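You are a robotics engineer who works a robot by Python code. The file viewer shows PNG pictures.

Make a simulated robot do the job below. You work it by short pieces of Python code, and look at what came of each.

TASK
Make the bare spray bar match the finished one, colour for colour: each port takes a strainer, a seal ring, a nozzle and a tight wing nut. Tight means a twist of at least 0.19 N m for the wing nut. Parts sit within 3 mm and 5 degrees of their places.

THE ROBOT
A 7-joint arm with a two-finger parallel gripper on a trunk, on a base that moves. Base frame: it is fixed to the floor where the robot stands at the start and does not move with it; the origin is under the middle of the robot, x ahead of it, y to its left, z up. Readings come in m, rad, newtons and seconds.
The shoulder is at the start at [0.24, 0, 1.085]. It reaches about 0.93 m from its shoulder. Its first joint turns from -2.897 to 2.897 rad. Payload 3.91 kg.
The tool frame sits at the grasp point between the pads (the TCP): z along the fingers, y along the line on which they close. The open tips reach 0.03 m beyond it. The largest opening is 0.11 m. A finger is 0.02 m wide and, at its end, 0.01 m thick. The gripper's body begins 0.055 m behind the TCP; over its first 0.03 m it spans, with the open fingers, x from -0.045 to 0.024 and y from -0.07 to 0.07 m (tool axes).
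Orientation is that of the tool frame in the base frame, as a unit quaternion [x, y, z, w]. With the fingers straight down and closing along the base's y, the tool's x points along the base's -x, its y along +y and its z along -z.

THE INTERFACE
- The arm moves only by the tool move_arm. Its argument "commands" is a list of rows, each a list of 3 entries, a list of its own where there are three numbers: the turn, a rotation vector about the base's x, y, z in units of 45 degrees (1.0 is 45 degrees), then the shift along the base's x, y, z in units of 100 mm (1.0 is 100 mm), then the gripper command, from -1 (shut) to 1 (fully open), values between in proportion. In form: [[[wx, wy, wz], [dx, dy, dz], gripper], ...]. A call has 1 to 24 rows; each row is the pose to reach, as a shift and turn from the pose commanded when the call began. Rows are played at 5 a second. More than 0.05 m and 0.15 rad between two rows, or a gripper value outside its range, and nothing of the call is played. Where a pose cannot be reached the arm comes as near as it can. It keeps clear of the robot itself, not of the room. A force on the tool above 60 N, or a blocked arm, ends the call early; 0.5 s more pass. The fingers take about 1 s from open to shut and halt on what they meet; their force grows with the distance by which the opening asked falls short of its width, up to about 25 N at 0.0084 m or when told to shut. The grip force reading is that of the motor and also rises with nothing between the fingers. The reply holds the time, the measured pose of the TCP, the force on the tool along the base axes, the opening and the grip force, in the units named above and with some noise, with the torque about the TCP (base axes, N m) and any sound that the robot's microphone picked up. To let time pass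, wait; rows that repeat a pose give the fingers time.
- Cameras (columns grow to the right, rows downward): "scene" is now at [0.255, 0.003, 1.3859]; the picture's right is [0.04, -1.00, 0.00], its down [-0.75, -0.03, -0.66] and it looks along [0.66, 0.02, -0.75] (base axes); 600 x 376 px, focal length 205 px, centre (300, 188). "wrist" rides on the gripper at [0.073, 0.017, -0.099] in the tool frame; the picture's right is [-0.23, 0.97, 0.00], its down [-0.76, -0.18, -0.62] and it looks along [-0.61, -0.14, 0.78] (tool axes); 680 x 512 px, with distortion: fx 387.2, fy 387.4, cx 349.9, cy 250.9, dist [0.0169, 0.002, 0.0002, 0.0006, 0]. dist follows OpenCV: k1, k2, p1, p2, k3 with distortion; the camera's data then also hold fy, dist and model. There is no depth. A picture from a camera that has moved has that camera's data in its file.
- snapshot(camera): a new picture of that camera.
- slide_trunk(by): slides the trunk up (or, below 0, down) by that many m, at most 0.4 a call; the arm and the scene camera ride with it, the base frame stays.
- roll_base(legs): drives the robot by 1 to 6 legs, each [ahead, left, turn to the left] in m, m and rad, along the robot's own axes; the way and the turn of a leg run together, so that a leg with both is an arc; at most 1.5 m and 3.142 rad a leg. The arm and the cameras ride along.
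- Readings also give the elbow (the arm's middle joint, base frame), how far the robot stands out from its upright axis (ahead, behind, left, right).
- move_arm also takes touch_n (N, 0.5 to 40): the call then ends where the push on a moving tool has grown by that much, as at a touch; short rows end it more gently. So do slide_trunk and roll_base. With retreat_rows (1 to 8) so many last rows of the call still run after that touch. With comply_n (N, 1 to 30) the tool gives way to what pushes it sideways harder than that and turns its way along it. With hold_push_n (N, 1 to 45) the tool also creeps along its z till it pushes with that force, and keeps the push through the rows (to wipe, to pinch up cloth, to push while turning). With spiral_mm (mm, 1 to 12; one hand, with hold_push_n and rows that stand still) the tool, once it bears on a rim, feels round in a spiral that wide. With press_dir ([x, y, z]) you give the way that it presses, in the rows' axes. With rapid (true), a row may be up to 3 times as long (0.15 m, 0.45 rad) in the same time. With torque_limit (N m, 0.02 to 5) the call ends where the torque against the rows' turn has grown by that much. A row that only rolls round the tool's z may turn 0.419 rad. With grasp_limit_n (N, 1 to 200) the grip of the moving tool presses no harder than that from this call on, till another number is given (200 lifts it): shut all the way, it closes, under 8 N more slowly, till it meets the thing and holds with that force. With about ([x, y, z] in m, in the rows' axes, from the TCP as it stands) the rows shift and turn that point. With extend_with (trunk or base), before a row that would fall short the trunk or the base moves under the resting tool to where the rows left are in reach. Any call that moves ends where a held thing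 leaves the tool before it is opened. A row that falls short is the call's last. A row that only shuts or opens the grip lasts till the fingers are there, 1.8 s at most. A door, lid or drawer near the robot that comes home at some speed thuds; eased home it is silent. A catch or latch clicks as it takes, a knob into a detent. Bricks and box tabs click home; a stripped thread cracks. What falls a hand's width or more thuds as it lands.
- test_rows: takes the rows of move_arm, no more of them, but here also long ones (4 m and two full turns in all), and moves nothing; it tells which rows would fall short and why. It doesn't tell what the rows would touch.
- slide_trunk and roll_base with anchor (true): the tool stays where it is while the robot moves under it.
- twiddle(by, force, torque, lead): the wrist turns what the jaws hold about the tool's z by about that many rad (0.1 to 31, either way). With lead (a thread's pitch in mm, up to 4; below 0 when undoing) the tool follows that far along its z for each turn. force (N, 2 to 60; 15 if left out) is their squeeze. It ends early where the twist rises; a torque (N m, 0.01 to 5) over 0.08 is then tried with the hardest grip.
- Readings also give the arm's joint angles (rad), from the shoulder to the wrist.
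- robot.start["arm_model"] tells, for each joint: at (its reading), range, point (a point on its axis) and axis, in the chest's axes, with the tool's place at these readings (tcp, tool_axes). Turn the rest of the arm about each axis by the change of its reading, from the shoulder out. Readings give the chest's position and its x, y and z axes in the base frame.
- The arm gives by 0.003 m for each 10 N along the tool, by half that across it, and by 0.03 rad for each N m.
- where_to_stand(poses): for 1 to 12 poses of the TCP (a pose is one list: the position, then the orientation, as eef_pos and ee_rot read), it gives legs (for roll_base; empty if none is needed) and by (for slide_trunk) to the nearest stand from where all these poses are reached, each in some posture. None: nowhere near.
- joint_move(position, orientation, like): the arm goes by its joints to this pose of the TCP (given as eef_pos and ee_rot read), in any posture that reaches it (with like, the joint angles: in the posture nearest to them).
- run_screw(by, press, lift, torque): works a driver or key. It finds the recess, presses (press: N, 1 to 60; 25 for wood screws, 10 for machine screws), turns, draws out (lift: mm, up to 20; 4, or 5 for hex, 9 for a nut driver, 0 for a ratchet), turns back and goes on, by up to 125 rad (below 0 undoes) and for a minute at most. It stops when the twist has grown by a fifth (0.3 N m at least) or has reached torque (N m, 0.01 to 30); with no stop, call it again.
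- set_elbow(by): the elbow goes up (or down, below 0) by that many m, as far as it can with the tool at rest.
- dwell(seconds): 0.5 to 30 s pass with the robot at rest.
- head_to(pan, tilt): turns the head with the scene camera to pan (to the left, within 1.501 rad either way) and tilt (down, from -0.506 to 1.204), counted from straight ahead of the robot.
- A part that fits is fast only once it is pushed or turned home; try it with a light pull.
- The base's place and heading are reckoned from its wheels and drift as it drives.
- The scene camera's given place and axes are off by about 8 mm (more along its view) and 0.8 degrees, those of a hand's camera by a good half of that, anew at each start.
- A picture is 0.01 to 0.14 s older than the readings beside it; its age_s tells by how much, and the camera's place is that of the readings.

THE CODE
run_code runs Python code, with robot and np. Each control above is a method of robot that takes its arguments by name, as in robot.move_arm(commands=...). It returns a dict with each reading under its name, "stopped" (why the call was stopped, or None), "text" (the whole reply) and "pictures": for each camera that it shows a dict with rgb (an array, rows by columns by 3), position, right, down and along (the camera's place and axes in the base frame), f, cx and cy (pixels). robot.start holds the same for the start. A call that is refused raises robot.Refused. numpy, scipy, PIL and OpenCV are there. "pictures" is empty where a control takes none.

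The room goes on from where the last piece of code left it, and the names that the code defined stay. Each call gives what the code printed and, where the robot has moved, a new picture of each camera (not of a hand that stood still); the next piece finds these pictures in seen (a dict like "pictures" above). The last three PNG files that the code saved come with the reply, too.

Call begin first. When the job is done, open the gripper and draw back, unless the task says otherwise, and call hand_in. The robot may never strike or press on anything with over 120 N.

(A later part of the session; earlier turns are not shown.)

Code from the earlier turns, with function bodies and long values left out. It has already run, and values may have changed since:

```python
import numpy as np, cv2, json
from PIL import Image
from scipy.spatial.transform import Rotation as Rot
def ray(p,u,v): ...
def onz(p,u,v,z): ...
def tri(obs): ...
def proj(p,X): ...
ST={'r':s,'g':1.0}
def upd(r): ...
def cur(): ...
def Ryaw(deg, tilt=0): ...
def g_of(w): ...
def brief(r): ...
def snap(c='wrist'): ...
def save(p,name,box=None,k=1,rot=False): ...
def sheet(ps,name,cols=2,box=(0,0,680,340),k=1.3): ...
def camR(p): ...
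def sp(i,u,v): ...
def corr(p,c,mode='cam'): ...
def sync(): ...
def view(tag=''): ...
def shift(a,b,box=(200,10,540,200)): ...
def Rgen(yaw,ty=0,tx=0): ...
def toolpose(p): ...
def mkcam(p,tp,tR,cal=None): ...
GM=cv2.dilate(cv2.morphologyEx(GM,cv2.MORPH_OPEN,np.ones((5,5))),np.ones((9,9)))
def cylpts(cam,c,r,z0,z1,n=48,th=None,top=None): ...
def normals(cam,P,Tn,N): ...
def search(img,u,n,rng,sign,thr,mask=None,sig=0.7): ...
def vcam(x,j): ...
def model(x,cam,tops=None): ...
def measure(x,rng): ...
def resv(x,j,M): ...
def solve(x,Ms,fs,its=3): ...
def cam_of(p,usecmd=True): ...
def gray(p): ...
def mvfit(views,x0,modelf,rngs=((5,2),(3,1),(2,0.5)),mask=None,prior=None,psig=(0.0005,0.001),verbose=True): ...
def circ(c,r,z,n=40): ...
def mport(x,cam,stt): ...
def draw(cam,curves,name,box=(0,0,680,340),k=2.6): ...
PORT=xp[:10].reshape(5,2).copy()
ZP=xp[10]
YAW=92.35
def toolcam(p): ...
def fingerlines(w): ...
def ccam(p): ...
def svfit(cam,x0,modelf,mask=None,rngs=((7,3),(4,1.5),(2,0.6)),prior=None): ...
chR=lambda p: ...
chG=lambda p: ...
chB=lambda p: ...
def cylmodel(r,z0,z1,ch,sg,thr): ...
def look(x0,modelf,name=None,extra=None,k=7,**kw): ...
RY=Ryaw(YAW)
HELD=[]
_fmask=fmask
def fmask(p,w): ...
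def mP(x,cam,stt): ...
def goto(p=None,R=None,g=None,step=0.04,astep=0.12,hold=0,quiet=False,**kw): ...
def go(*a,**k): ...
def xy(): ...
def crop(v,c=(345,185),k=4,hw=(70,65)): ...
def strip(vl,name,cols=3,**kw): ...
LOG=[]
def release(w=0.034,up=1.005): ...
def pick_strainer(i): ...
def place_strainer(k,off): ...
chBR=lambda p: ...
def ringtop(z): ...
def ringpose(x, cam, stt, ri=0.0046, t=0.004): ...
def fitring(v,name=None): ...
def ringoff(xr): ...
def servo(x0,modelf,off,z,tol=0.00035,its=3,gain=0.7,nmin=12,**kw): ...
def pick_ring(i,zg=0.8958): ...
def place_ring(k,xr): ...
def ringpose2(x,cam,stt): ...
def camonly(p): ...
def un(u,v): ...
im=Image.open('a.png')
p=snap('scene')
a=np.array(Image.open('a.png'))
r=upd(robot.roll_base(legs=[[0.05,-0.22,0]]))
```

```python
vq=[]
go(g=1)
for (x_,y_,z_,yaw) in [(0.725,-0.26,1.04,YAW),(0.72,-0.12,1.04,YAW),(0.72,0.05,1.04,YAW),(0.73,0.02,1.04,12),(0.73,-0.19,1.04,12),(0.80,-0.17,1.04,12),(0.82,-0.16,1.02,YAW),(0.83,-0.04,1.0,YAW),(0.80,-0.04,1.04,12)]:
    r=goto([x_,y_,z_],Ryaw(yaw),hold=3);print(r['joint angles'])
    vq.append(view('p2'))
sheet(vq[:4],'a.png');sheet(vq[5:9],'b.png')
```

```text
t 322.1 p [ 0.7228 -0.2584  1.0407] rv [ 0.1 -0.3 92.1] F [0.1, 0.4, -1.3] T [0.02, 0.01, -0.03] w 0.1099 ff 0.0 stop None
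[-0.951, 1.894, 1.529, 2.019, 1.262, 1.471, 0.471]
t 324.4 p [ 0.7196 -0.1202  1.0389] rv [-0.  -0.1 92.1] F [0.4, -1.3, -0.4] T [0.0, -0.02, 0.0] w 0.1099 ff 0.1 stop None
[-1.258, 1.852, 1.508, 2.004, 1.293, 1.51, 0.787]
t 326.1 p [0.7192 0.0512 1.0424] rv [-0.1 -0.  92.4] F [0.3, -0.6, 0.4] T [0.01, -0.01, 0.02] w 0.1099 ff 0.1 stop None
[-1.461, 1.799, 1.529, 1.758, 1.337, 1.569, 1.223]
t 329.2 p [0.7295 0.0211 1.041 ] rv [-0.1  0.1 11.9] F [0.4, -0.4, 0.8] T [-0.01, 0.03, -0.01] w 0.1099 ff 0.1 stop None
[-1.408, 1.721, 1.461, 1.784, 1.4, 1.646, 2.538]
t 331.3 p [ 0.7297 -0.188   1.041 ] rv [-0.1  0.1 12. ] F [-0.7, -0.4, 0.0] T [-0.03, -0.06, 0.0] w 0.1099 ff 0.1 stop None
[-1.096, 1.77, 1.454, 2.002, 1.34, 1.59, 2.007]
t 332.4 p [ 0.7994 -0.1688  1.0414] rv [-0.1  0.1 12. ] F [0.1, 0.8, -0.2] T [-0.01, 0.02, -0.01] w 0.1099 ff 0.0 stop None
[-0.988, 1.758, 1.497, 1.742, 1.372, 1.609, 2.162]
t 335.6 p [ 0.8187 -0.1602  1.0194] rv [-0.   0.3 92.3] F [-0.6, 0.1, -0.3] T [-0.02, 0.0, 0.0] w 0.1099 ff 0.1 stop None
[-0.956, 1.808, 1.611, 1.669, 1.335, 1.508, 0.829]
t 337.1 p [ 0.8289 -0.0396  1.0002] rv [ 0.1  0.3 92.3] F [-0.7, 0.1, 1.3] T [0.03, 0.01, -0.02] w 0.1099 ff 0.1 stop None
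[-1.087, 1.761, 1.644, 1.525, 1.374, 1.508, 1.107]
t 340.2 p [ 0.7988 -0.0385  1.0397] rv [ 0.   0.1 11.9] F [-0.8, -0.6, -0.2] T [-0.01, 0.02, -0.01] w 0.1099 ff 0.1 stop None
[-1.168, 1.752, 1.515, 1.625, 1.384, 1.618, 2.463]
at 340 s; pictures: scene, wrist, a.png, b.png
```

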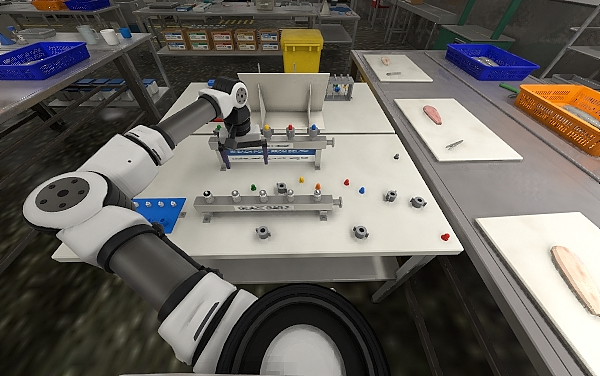

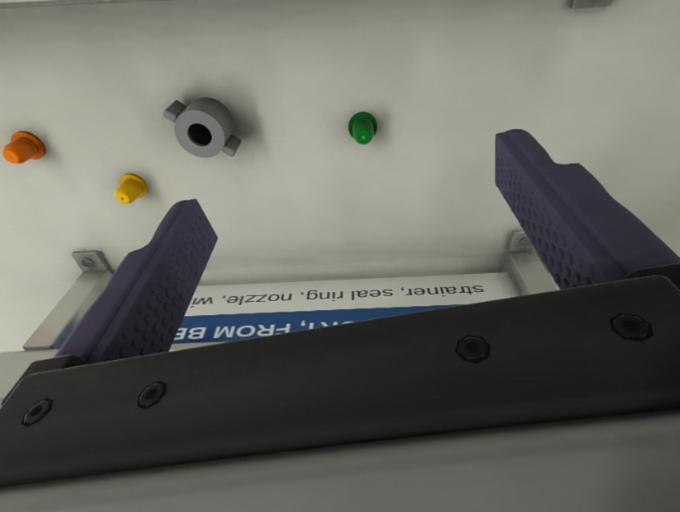

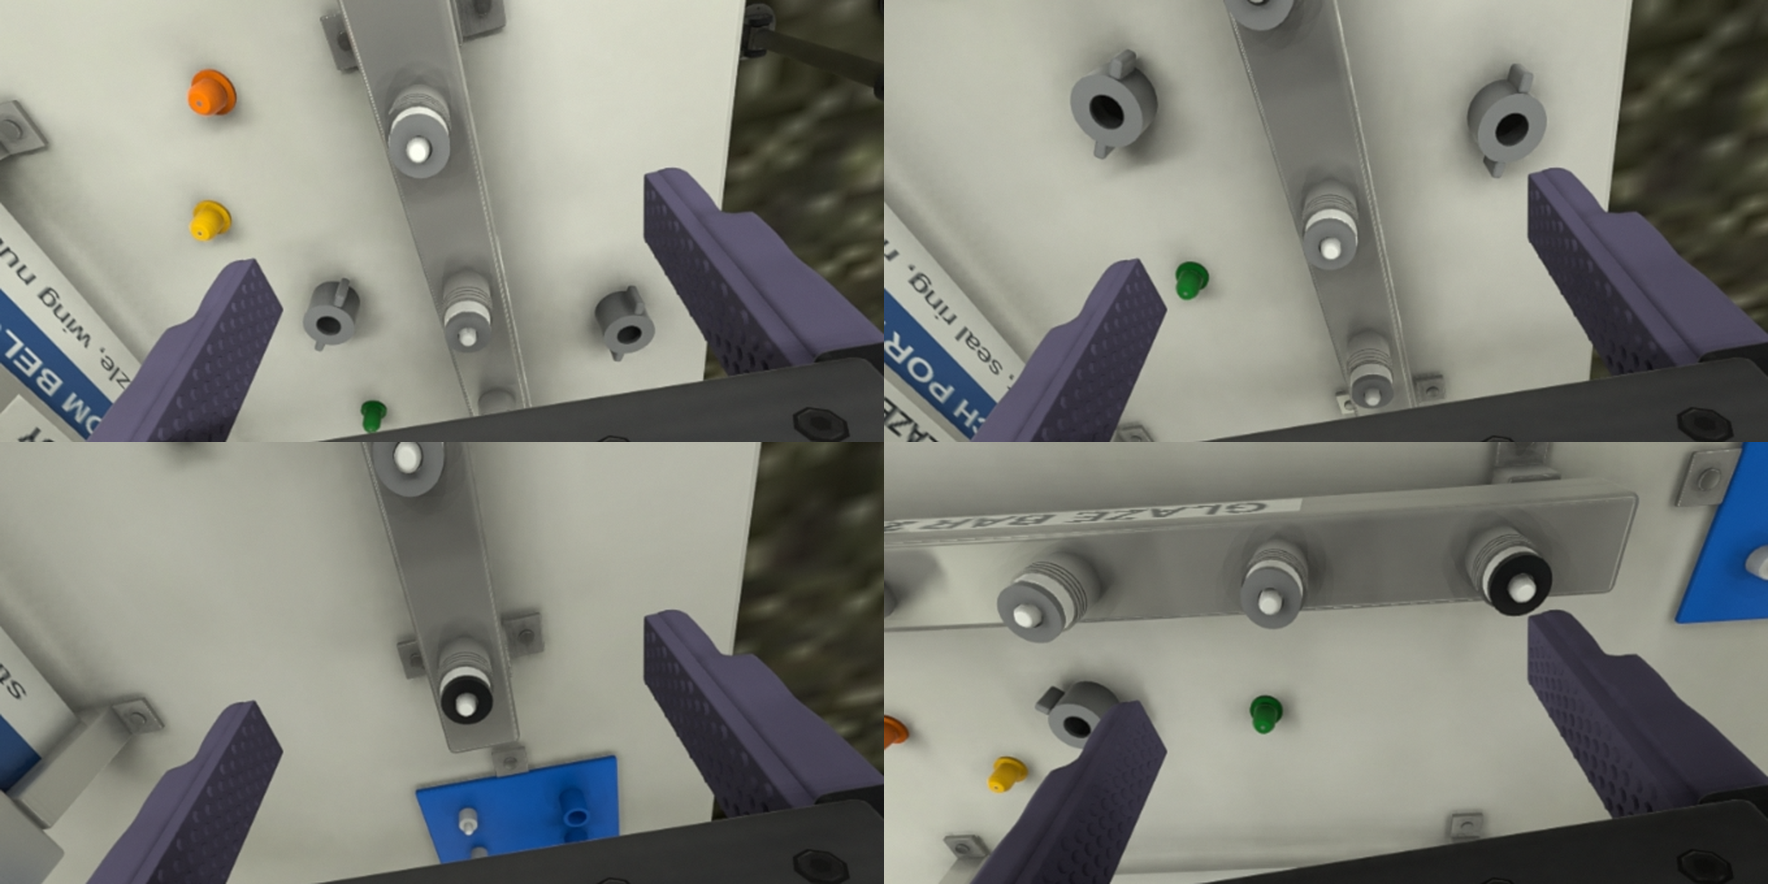

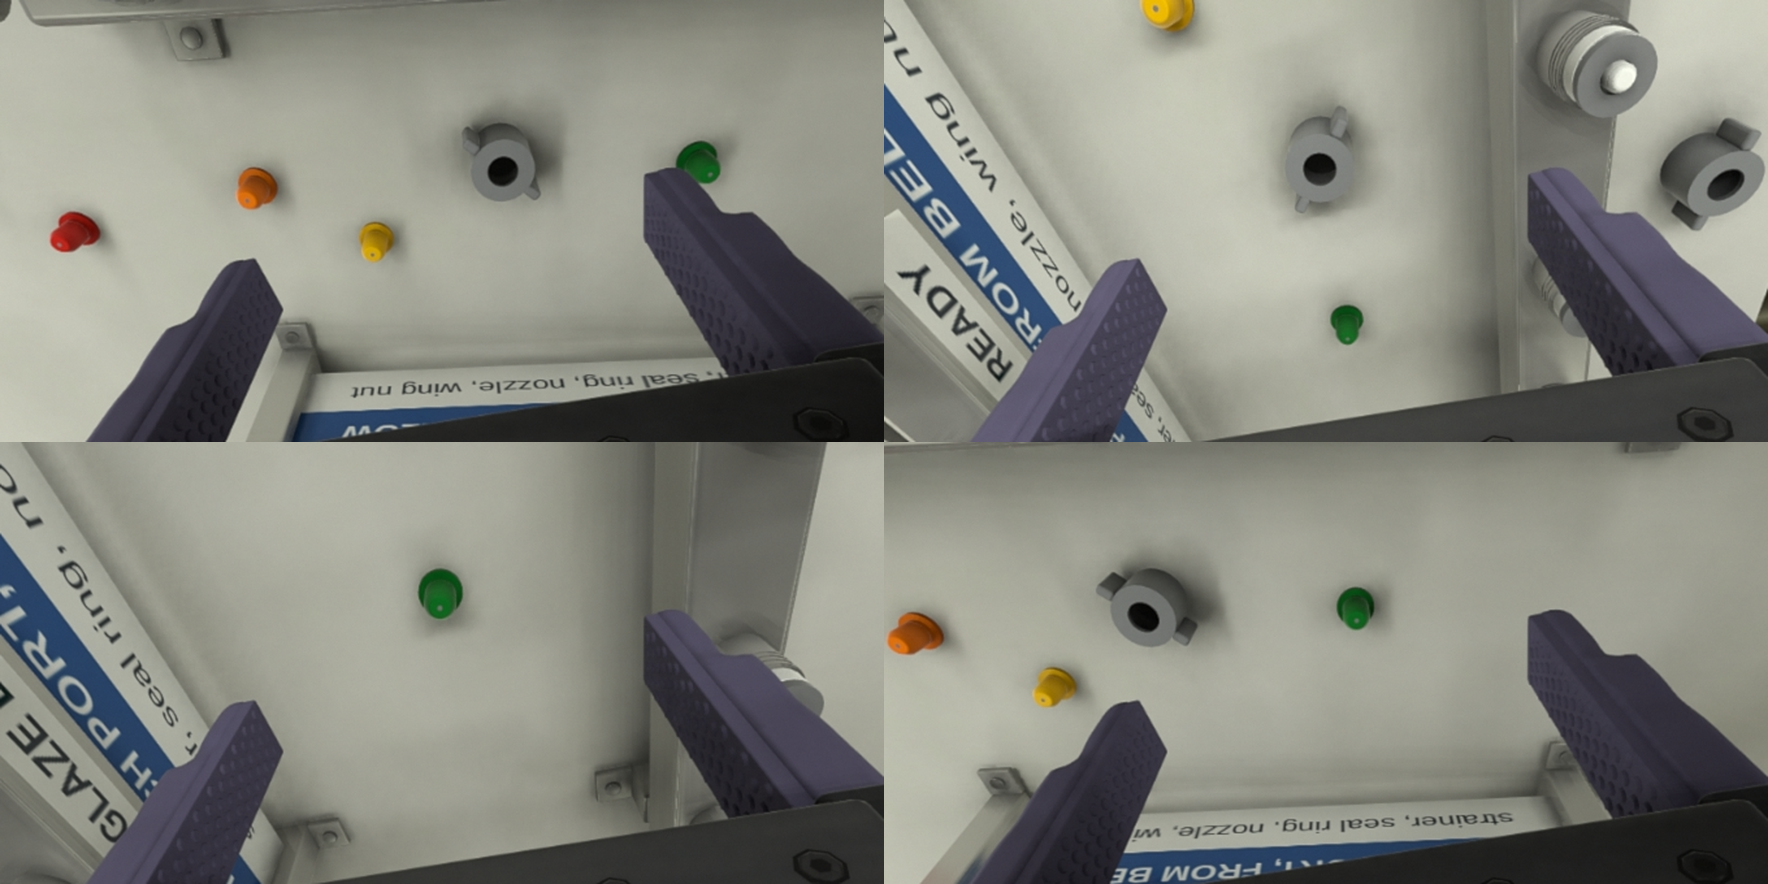

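```python
cq=[cam_of(v) for v in vq]
def T(obs):
    X,e=tri([(cq[i],*sp(j,u,v)) for i,j,u,v in obs]);return X,(np.array(e)*1000).round(1)
print('sp0',T([(2,2,466,706),(3,3,1522,589)]),PORT[0])
print('sp1',T([(1,1,1372,398),(2,2,407,459),(3,3,1269,603)]),PORT[1])
print('sp2',T([(0,0,468,339),(1,1,1330,249),(3,3,1023,617),(6,1,1623,77)]),PORT[2])
print('green tip',T([(5,0,709,174),(7,2,439,608),(8,3,1356,620),(6,1,1347,338)]))
print('yellow tip',T([(5,0,372,254),(6,1,1159,8),(8,3,1043,699),(0,0,199,233)]))
print('nutA hole',T([(5,0,502,171),(6,1,1320,168),(8,3,1143,617),(1,1,1106,112)]))
gt=T([(5,0,709,174),(7,2,439,608),(8,3,1356,620),(6,1,1347,338)])[0]
cv=[circ(gt,0.011,0.850)[0],circ(gt,0.011,0.853)[0],circ(gt,0.007,0.853)[0],circ(gt,0.007,0.868)[0],circ(gt,0.004,gt[2])[0]]
c=proj(cq[6],gt)[0].astype(int);draw(cq[6],cv,'a.png',(c[0]-35,c[1]-40,c[0]+35,c[1]+20),14)
na=T([(5,0,502,171),(6,1,1320,168),(8,3,1143,617),(1,1,1106,112)])[0]
cv=[circ(na,0.016,0.850)[0],circ(na,0.016,na[2])[0],circ(na,0.008,na[2])[0],circ(na,0.026,na[2]-0.003)[0]]
c=proj(cq[0],na)[0].astype(int);draw(cq[0],cv,'b.png',(c[0]-45,c[1]-50,c[0]+45,c[1]+35),12)
```

```text
sp0 (array([0.7187, 0.0883, 0.9602]), array([0.4, 0.4])) [0.7172 0.0884]
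sp1 (array([ 0.722 , -0.0017,  0.9601]), array([0.3, 0.5, 0.2])) [ 0.7209 -0.0016]
sp2 (array([ 0.7283, -0.1298,  0.9306]), array([20.9, 48. , 20. , 44.8])) [ 0.7247 -0.0915]
green tip (array([ 0.8351, -0.0272,  0.8705]), array([0.4, 0.6, 0.4, 0.4]))
yellow tip (array([ 0.8813, -0.2177,  0.8711]), array([0.6, 1.2, 0.7, 0.5]))
nutA hole (array([ 0.8289, -0.1412,  0.8767]), array([0.3, 0.9, 0.4, 0.8]))
at 340 s; pictures: a.png, b.png
```

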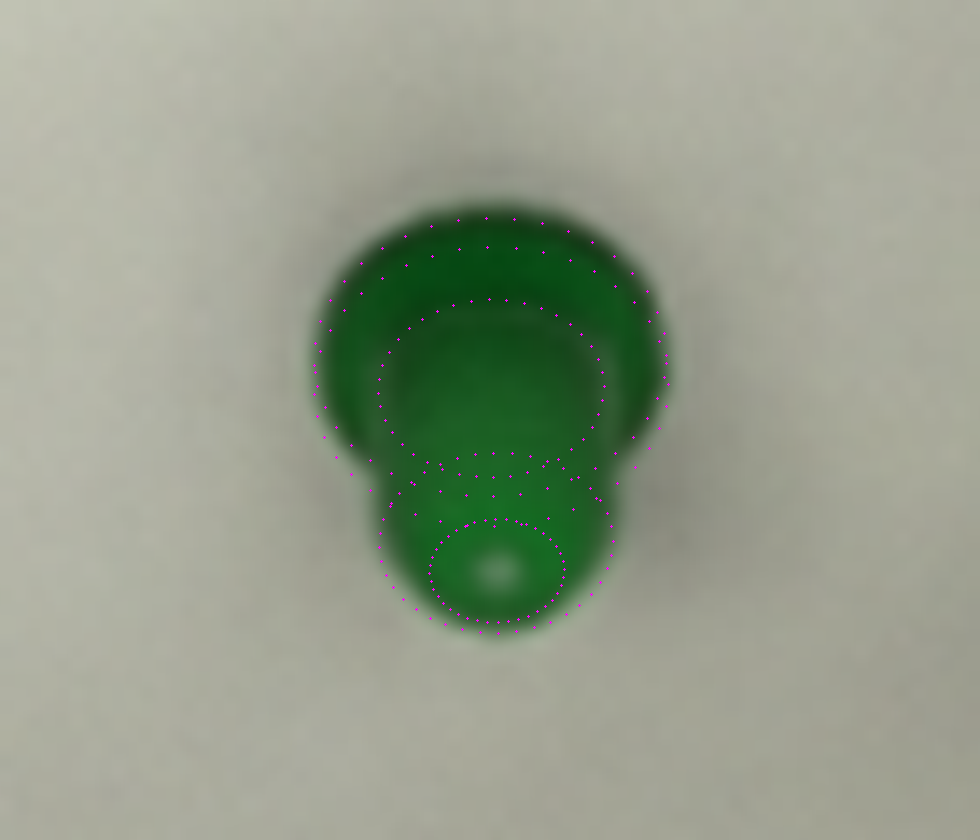

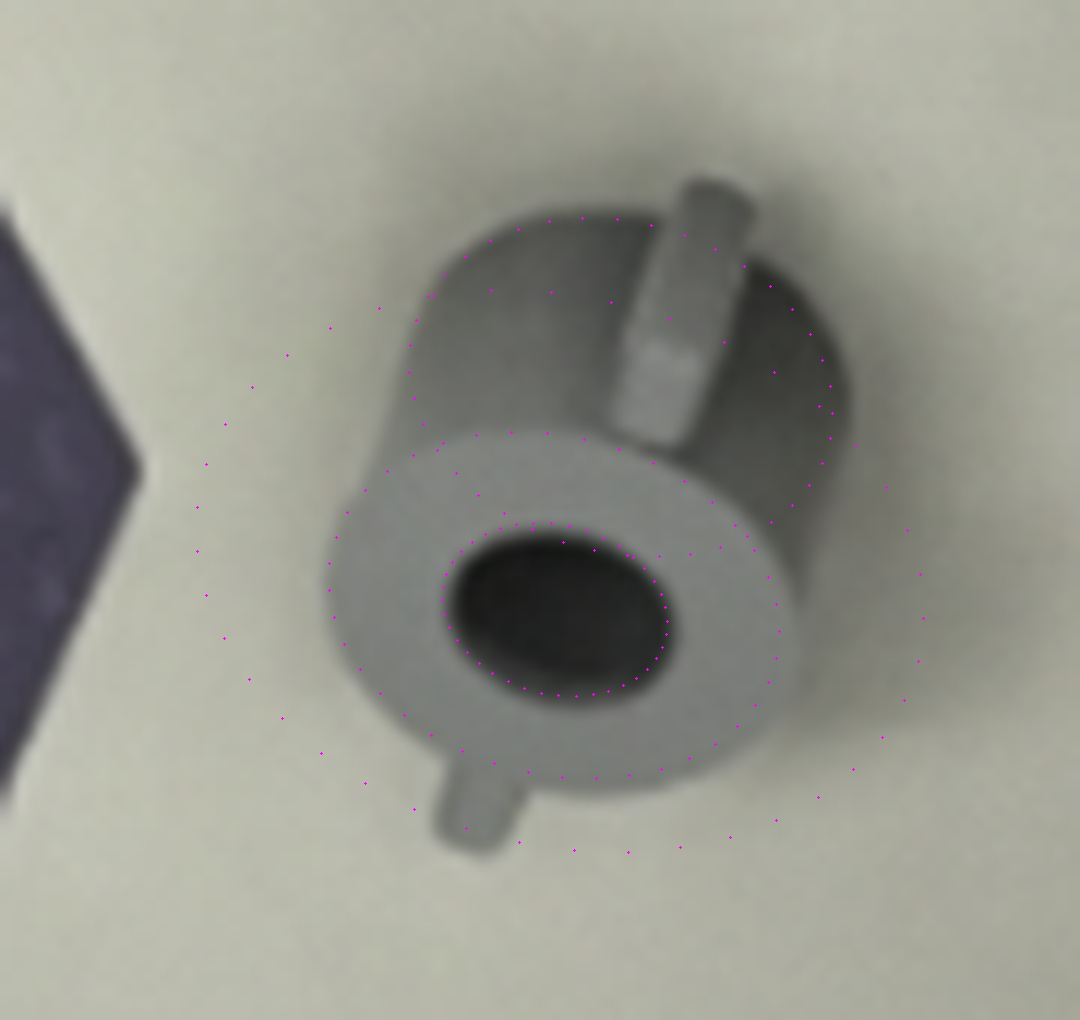

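```python
chM=lambda p:p['rgb'].astype(np.float32).min(2)
def arc(cam,c,r,z,lo,hi,stt=None,n=72):
    """points of circle whose outward normal has cos(angle to camera) within lo..hi"""
    P,Tn,N=circ(c,r,z,n)
    if stt is None:
        d=cam['position'][:2]-np.array(c[:2]);k=N[:,:2]@d/np.linalg.norm(d);stt=(k>=lo)&(k<=hi)
    return (P[stt],Tn[stt],N[stt]),stt
def multi(specf):
    def f(x,cam,stt):
        out=[];ss=[]
        for j,(c,r,z,lo,hi,ch,sg,thr) in enumerate(specf(x)):
            a,s_=arc(cam,c,r,z,lo,hi,None if stt is None else stt[j]);out.append((*a,ch,sg,thr));ss.append(s_)
        return out,ss
    return f
f=multi(lambda x:[a for c in(x[0:2],x[2:4]) for a in[(c,x[4],x[5],0.1,1,chM,1,8),(c,x[4],x[5]+0.003,-0.4,-0.05,chM,1,8),(c,x[6],x[7],-0.6,-0.1,chM,1,8)]])
xn,cn=mvfit([vq[i] for i in(0,1,3,5,6,7,8)],np.r_[0.8351,-0.0272,0.8813,-0.2177,0.011,0.8495,0.007,0.865],f,mask=GM,rngs=((3,1),(2,.6),(2,.5)));print('nozzle',xn)
f=multi(lambda x:[(x,x[3],x[2],-1,1,gray,1,6),(x,x[4],x[2],-1,-0.1,gray,1,4),(x,x[4],x[5],0.2,1,gray,1,4)])
xu,cu=mvfit([vq[i] for i in(0,1,5,6,8)],np.r_[na,0.0082,0.017,0.8495],f,mask=GM,rngs=((3,1),(2,.6),(2,.5)));print('nut',xu)
PORT0=PORT.copy();PORT=PORT0+[0.0013,0]
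f=multi(lambda x:[a for i in range(5) for a in[(x[2*i:2*i+2],0.011,x[10],0.3,1,gray,-1,4)]])
xs,cs=mvfit([vq[i] for i in(0,1,2,3,4,6)],np.r_[PORT.ravel(),ZP],f,mask=GM,rngs=((3,1),(2,.6),(2,.5)));print(xs[:10].reshape(5,2),xs[10])
print((xs[:10].reshape(5,2)-PORT0)*1000)
```

```text
med 0.07 n 592
nozzle [ 0.835  -0.0271  0.8816 -0.2179  0.0107  0.8494  0.0067  0.8672]
med 0.054 n 593
nut [ 0.8288 -0.141   0.8773  0.008   0.0169  0.8494]
med 0.062 n 356
[[ 0.7191  0.0888]
 [ 0.7219 -0.0018]
 [ 0.7255 -0.0912]
 [ 0.7294 -0.1819]
 [ 0.732  -0.2709]] 0.9453348271823727
[[ 1.9259  0.3876]
 [ 0.9779 -0.1944]
 [ 0.8646  0.3195]
 [ 1.0906 -0.3727]
 [-0.0787  0.4542]]
at 340 s; pictures: none, as the robot has not moved
```

```python
PORT=PORT0+[0.001,0.0001];ZT=0.8494
STK=xs[:10].reshape(5,2).copy()
mN=multi(lambda x:[(x,0.0108,ZT+(x[2] if len(x)>2 else 0),0.1,1,chM,1,8),(x,0.0108,ZT+0.003+(x[2] if len(x)>2 else 0),-0.6,-0.05,chM,1,8)])
NZ={'green':xn[0:2].copy(),'yellow':xn[2:4].copy(),'red1':np.array([0.8715,-0.402]),'blue':np.array([0.830,-0.457]),'red2':np.array([0.634,-0.696])}
c0=NZ['green']
go([*c0,1.02],RY,g=g_of(0.036));go([*c0,0.915],hold=2)
x_,med,n,v=look(c0,mN,'a.png')
r=goto([*x_,0.8840],step=0.008,hold=2,touch_n=5)
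x_,med,n,v=look(x_,mN,'b.png',extra=[circ(x_,0.0067,0.8672)[0],circ(x_,0.004,0.871)[0]])
```

```text
look: x [ 0.8355 -0.0275] d(mm) [ 0.5  -0.39] med 0.11 n 46
t 346.9 p [ 0.8339 -0.0268  0.8854] rv [ 0.1  0.1 92.4] F [-1.2, 0.4, 0.2] T [0.02, 0.01, 0.01] w 0.0365 ff 0.1 stop None
 look: x [ 0.8356 -0.0284] d(mm) [ 0.11 -0.89] med 0.08 n 47
at 347 s; pictures: scene, wrist, a.png, b.png
```

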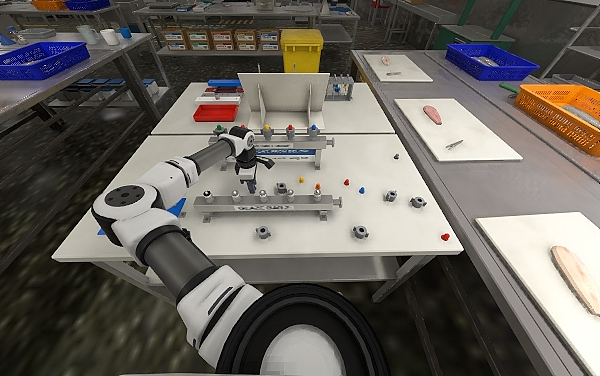

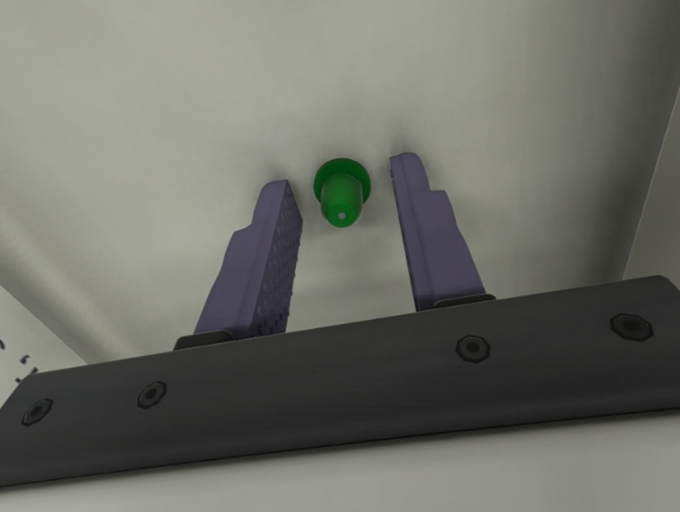

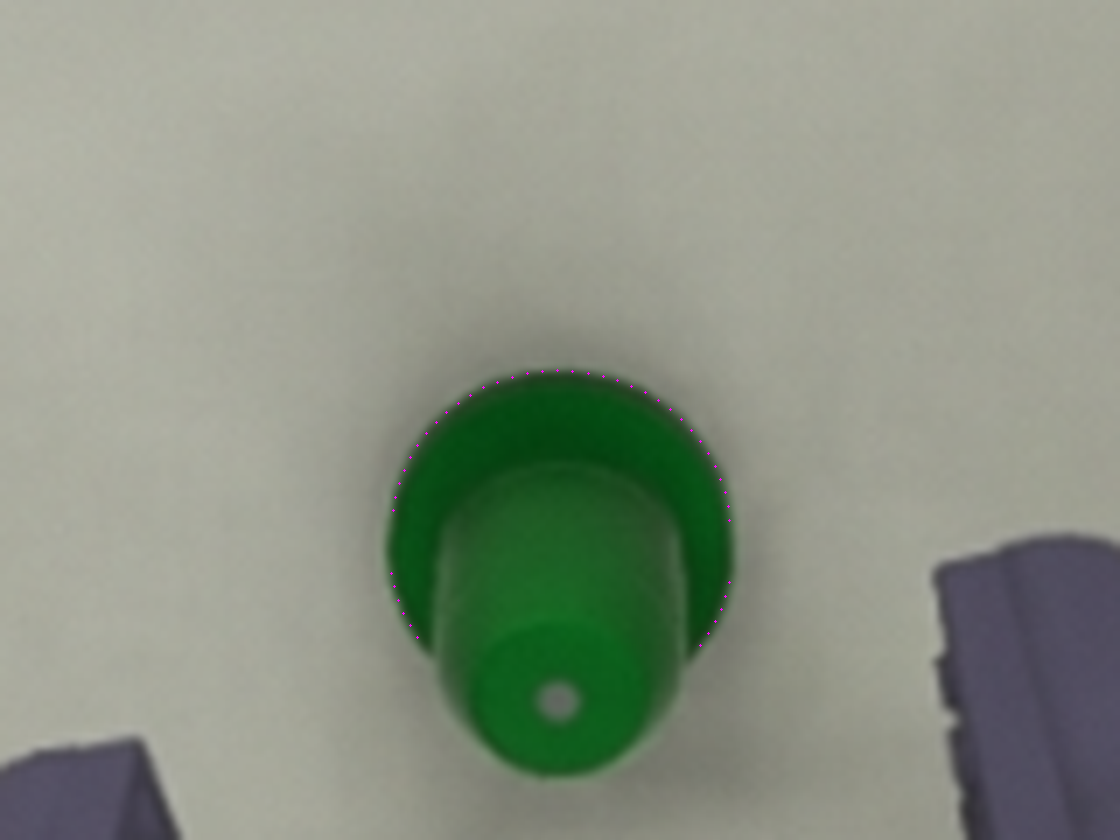

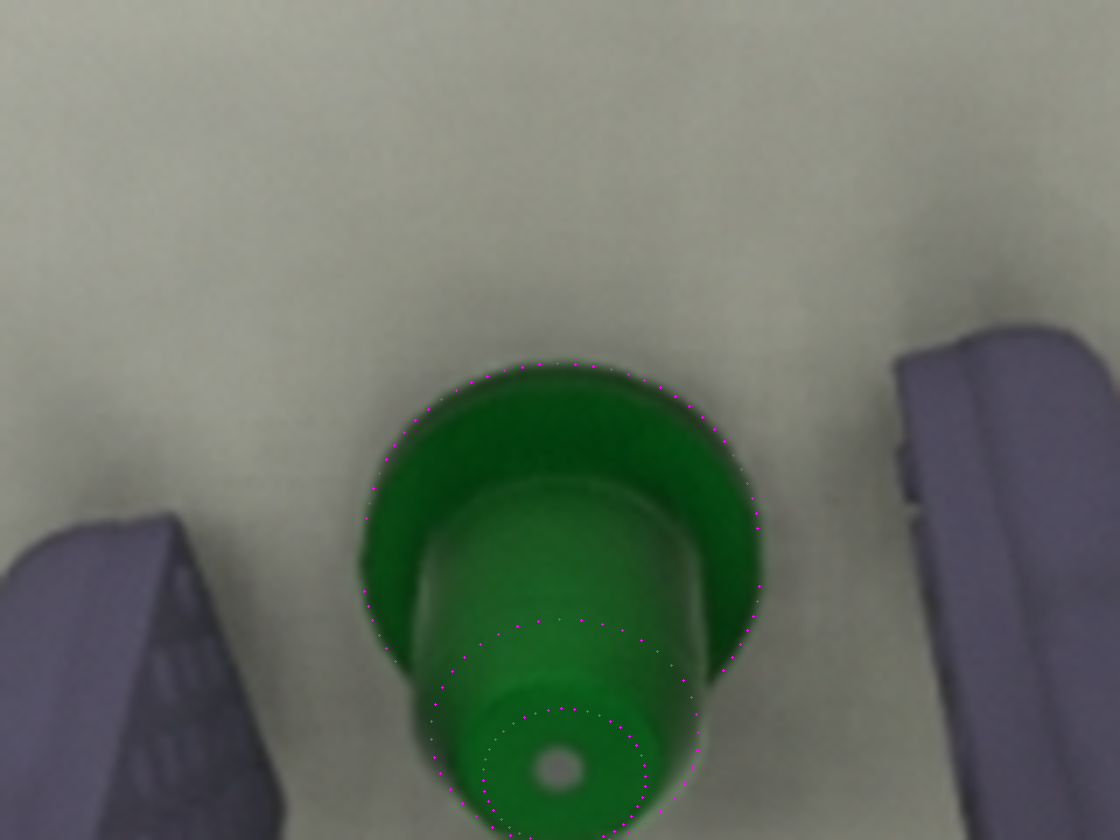

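```python
x_,v=servo(x_,mN,np.array([-0.0003,0]),0.884,tol=0.0006,its=2,nmin=30)
v0=v
r=goto(g=-1,hold=1,grasp_limit_n=10)
v1=view()
go([*xy(),0.89],step=0.003);go([*xy(),0.92],step=0.01,hold=1)
v2=view()
def nozpose(x,cam,stt):
    # x: centre of flange bottom in the tool frame, tilts
    Rr=Rot.from_rotvec([x[3],x[4],0]);o=Rr.inv().apply(cam['position']-x[:3])
    th=np.arange(72)*2*np.pi/72;N=np.c_[np.cos(th),np.sin(th),0*th];Tn=np.c_[-N[:,1],N[:,0],0*th]
    if stt is None: stt=(N[:,:2]@o[:2]/np.linalg.norm(o[:2]))
    f=lambda r,z,m,ch,sg,thr:(x[:3]+Rr.apply(r*N[m]+[0,0,z]),Rr.apply(Tn[m]),Rr.apply(N[m]),ch,sg,thr)
    sub=np.arange(72)%3==0
    return [f(0.0108,0,stt>0.1,chM,1,6),f(0.00115,-HN,sub,chM,-1,4),f(0.0048,-HN,stt<-0.6,chM,1,6)],stt
HN=0.0215
def fitnoz(v,z0,name=None,w=None):
    c=toolcam(v);x,med,n=svfit(c,[0,0.0003,z0,0,0],nozpose,_fmask(v,w or ST['r']['width']),rngs=((4,2),(2.5,1),(1.5,.5),(1.5,.4)),prior=[.002,.002,.0003,.2,.2])
    print(' nozzle in hand',(x[:3]*1000).round(2),np.degrees(x[3:]).round(1),'med %.2f n %d'%(med,n))
    if name: draw(c,[a[0] for a in nozpose(x,c,None)[0]],name,(300,145,390,235),11)
    return x
fitnoz(v0,0.884-ZT,w=0.036);fitnoz(v1,0.884-ZT);xz=fitnoz(v2,0.884-ZT,'a.png')
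strip([v0,v1,v2],'b.png')
```

```text
look: x [ 0.8356 -0.0284] d(mm) [ 0.11 -0.89] med 0.08 n 47
 look: x [ 0.8359 -0.0281] d(mm) [ 0.04 -0.01] med 0.07 n 47
  servo err [ 0.34 -0.01]
t 349.6 p [ 0.8354 -0.0277  0.8835] rv [-0.3  0.3 92.4] F [-0.4, -0.4, -0.9] T [0.01, -0.01, -0.02] w 0.014 ff 8.8 stop None
 nozzle in hand [ 0.2  -0.08 34.51] [-0.2  1.3] med 0.13 n 79
 nozzle in hand [-0.19  0.34 34.44] [-0.3  1.6] med 0.14 n 61
 nozzle in hand [-0.18  0.38 34.44] [-0.4  1.6] med 0.15 n 60
at 352 s; pictures: scene, wrist, a.png, b.png
```

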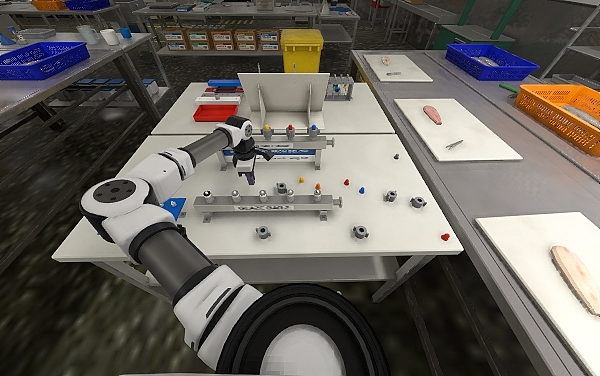

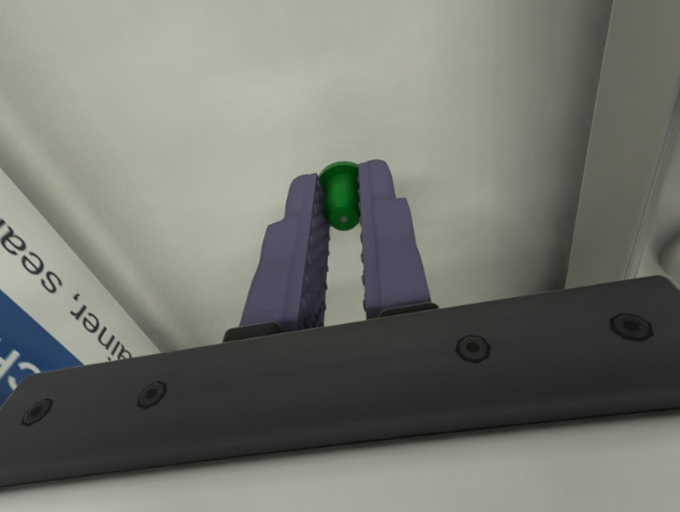

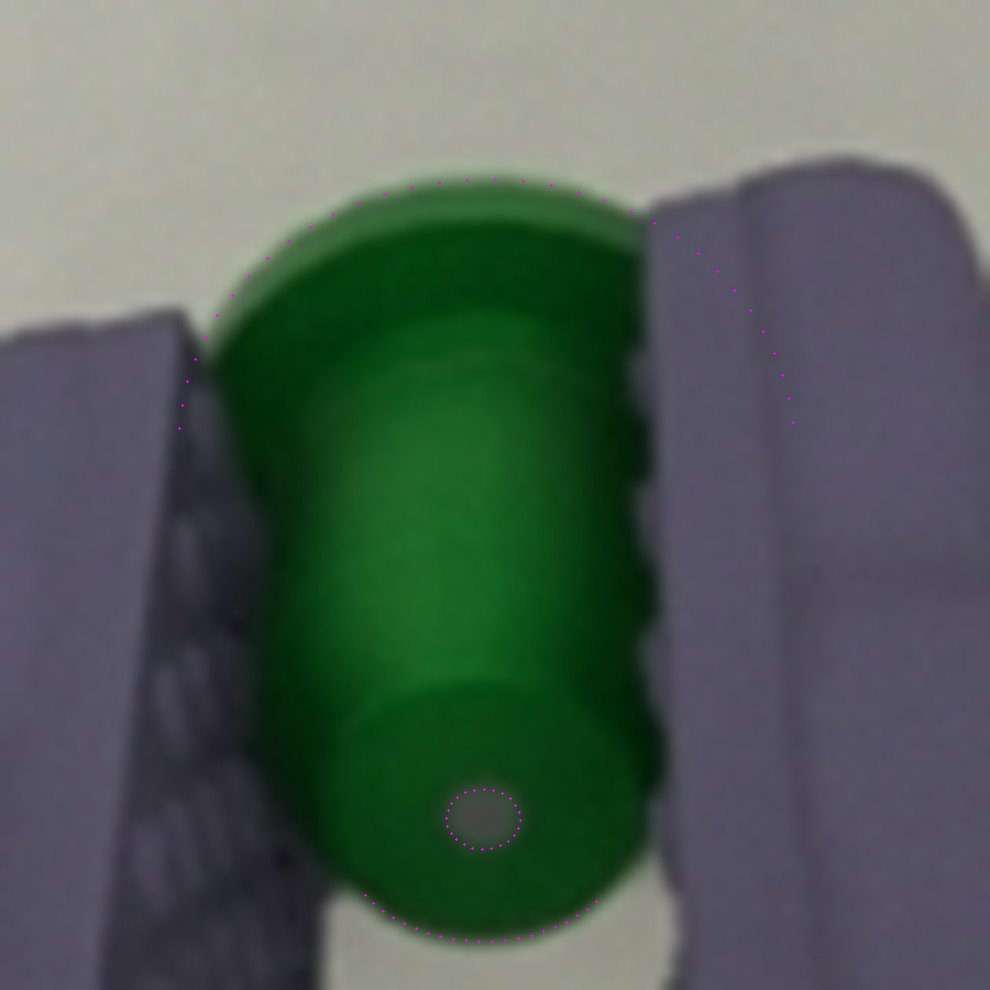

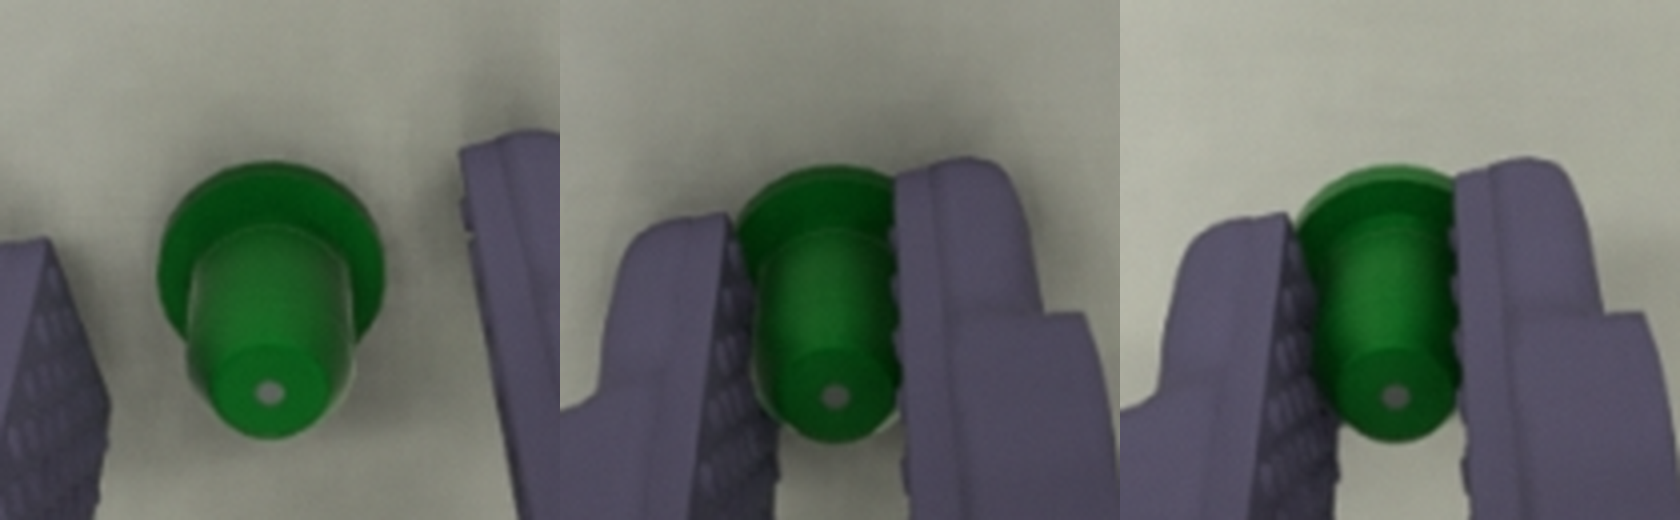

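```python
mK=multi(lambda x:[(x,0.011,ZP,0.12,1,gray,-1,3)])
def place_noz(k,xz,auto=True):
    off=ST['cR'].apply([xz[0],xz[1],0])[:2];HELD[:]=[(0.012,xz[2]-0.02,xz[2]+0.0005)]
    go([*xy(),1.04]);go([*(STK[k]-off),1.04],RY);go([*(STK[k]-off),1.018],hold=2)
    xq,med,n,v=look(STK[k],mK,rngs=((4,1.5),(3,1),(2,.6)));LOG.append(v);assert n>18 and np.linalg.norm(xq-STK[k])<0.003
    go([*(0.5*(xq+STK[k])-off),1.000],hold=2,step=0.007)
    xq2,v=servo(xq,mK,off,1.000,tol=0.0005,its=3,gain=0.7,rngs=((3,1),(2,.6)));LOG.append(v)
    zs=ZP+0.012+xz[2]
    r=goto([*xy(),zs-0.002],step=0.0012,touch_n=2.5,hold=1);LOG.append(view())
    print('  expected seat',zs)
    assert r['eef_pos'][2]<zs+0.002,'not seated'
    if auto: release(w=0.03,up=1.025)
place_noz(0,xz,False)
strip(LOG[-3:],'a.png')
```

```text
look: x [0.7199 0.0878] d(mm) [ 0.38 -0.81] med 0.05 n 34
 look: x [0.7196 0.0881] d(mm) [-0.3   0.02] med 0.07 n 32
  servo err [ 0.09 -0.15]
t 358.1 p [0.72   0.0891 0.9923] rv [-0.1  0.3 92.4] F [0.3, 0.5, -0.8] T [0.02, 0.02, 0.01] w 0.0139 ff 9.4 stop touch
  expected seat 0.9912522679189719
at 358 s; pictures: scene, wrist, a.png
```

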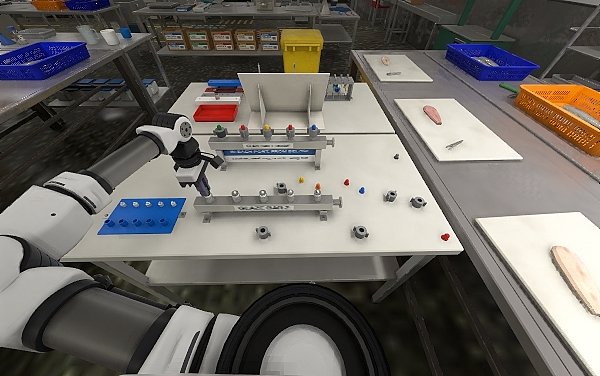

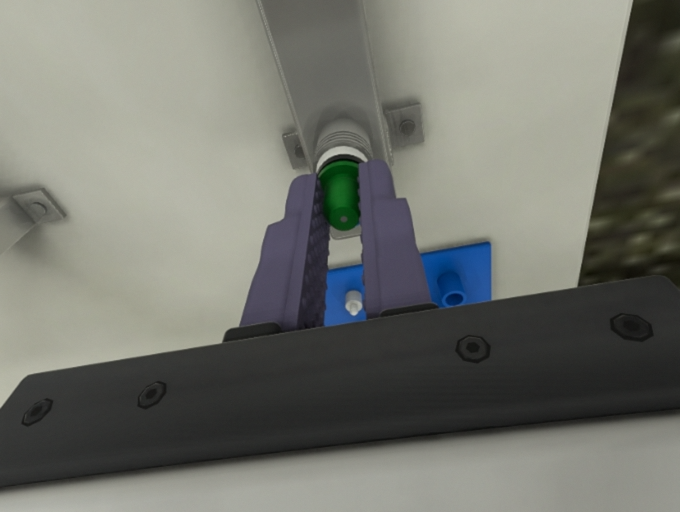

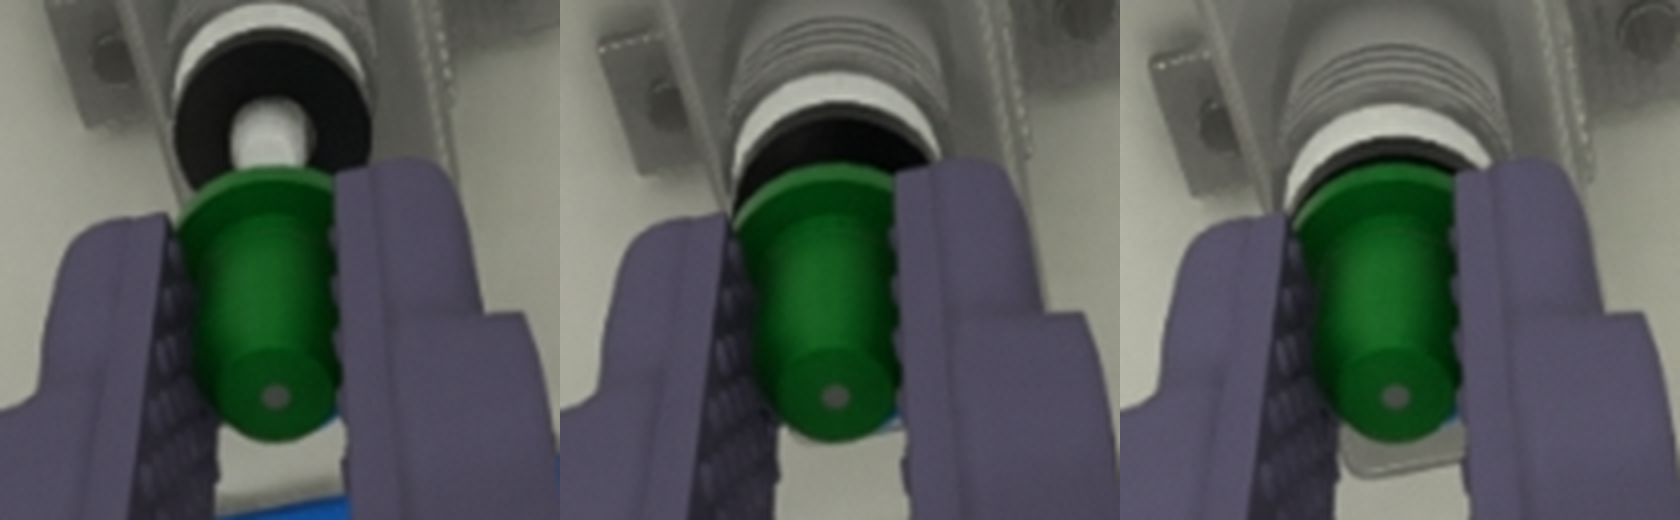

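```python
release(w=0.03,up=1.025)
HN=0.0222
def pick_noz(name,R=None):
    c0=NZ[name];R=RY if R is None else R
    go([*xy(),1.04]);go([*c0,1.04],R,g=g_of(0.036));go([*c0,0.96],hold=2)
    x_,med,n,v=look(c0,mN,rngs=((12,5),(7,3),(4,1.5),(2,.6)));LOG.append(v);assert n>30 and np.linalg.norm(x_-c0)<0.008
    go([*x_,0.915],hold=2)
    x_,med,n,v=look(x_,mN);assert n>30
    r=go([*x_,0.8840],step=0.008,hold=2,touch_n=5);assert not r['stopped']
    x_,v=servo(x_,mN,R.apply([0,0.0003,0])[:2],0.884,tol=0.0006,its=2,nmin=30);LOG.append(v)
    r=goto(g=-1,hold=1,grasp_limit_n=10);assert 0.012<r['width']<0.016
    go([*xy(),0.89],step=0.003);go([*xy(),0.92],step=0.01,hold=1)
    v=view();LOG.append(v)
    return fitnoz(v,0.884-ZT)
xz=pick_noz('yellow')
strip(LOG[-5:],'a.png')
```

```text
look: x [ 0.8823 -0.2192] d(mm) [ 0.74 -1.3 ] med 0.13 n 46
 look: x [ 0.8821 -0.2193] d(mm) [-0.25 -0.19] med 0.12 n 48
 look: x [ 0.882  -0.2193] d(mm) [-0.12  0.08] med 0.18 n 45
  servo err [0.18 0.09]
t 369.6 p [ 0.8817 -0.2189  0.8829] rv [-0.   0.3 92.3] F [0.2, 0.6, -0.6] T [-0.01, 0.0, -0.02] w 0.0141 ff 9.8 stop None
 nozzle in hand [-0.3   0.24 34.58] [ 1.7 -0.4] med 0.24 n 51
at 372 s; pictures: scene, wrist, a.png
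```

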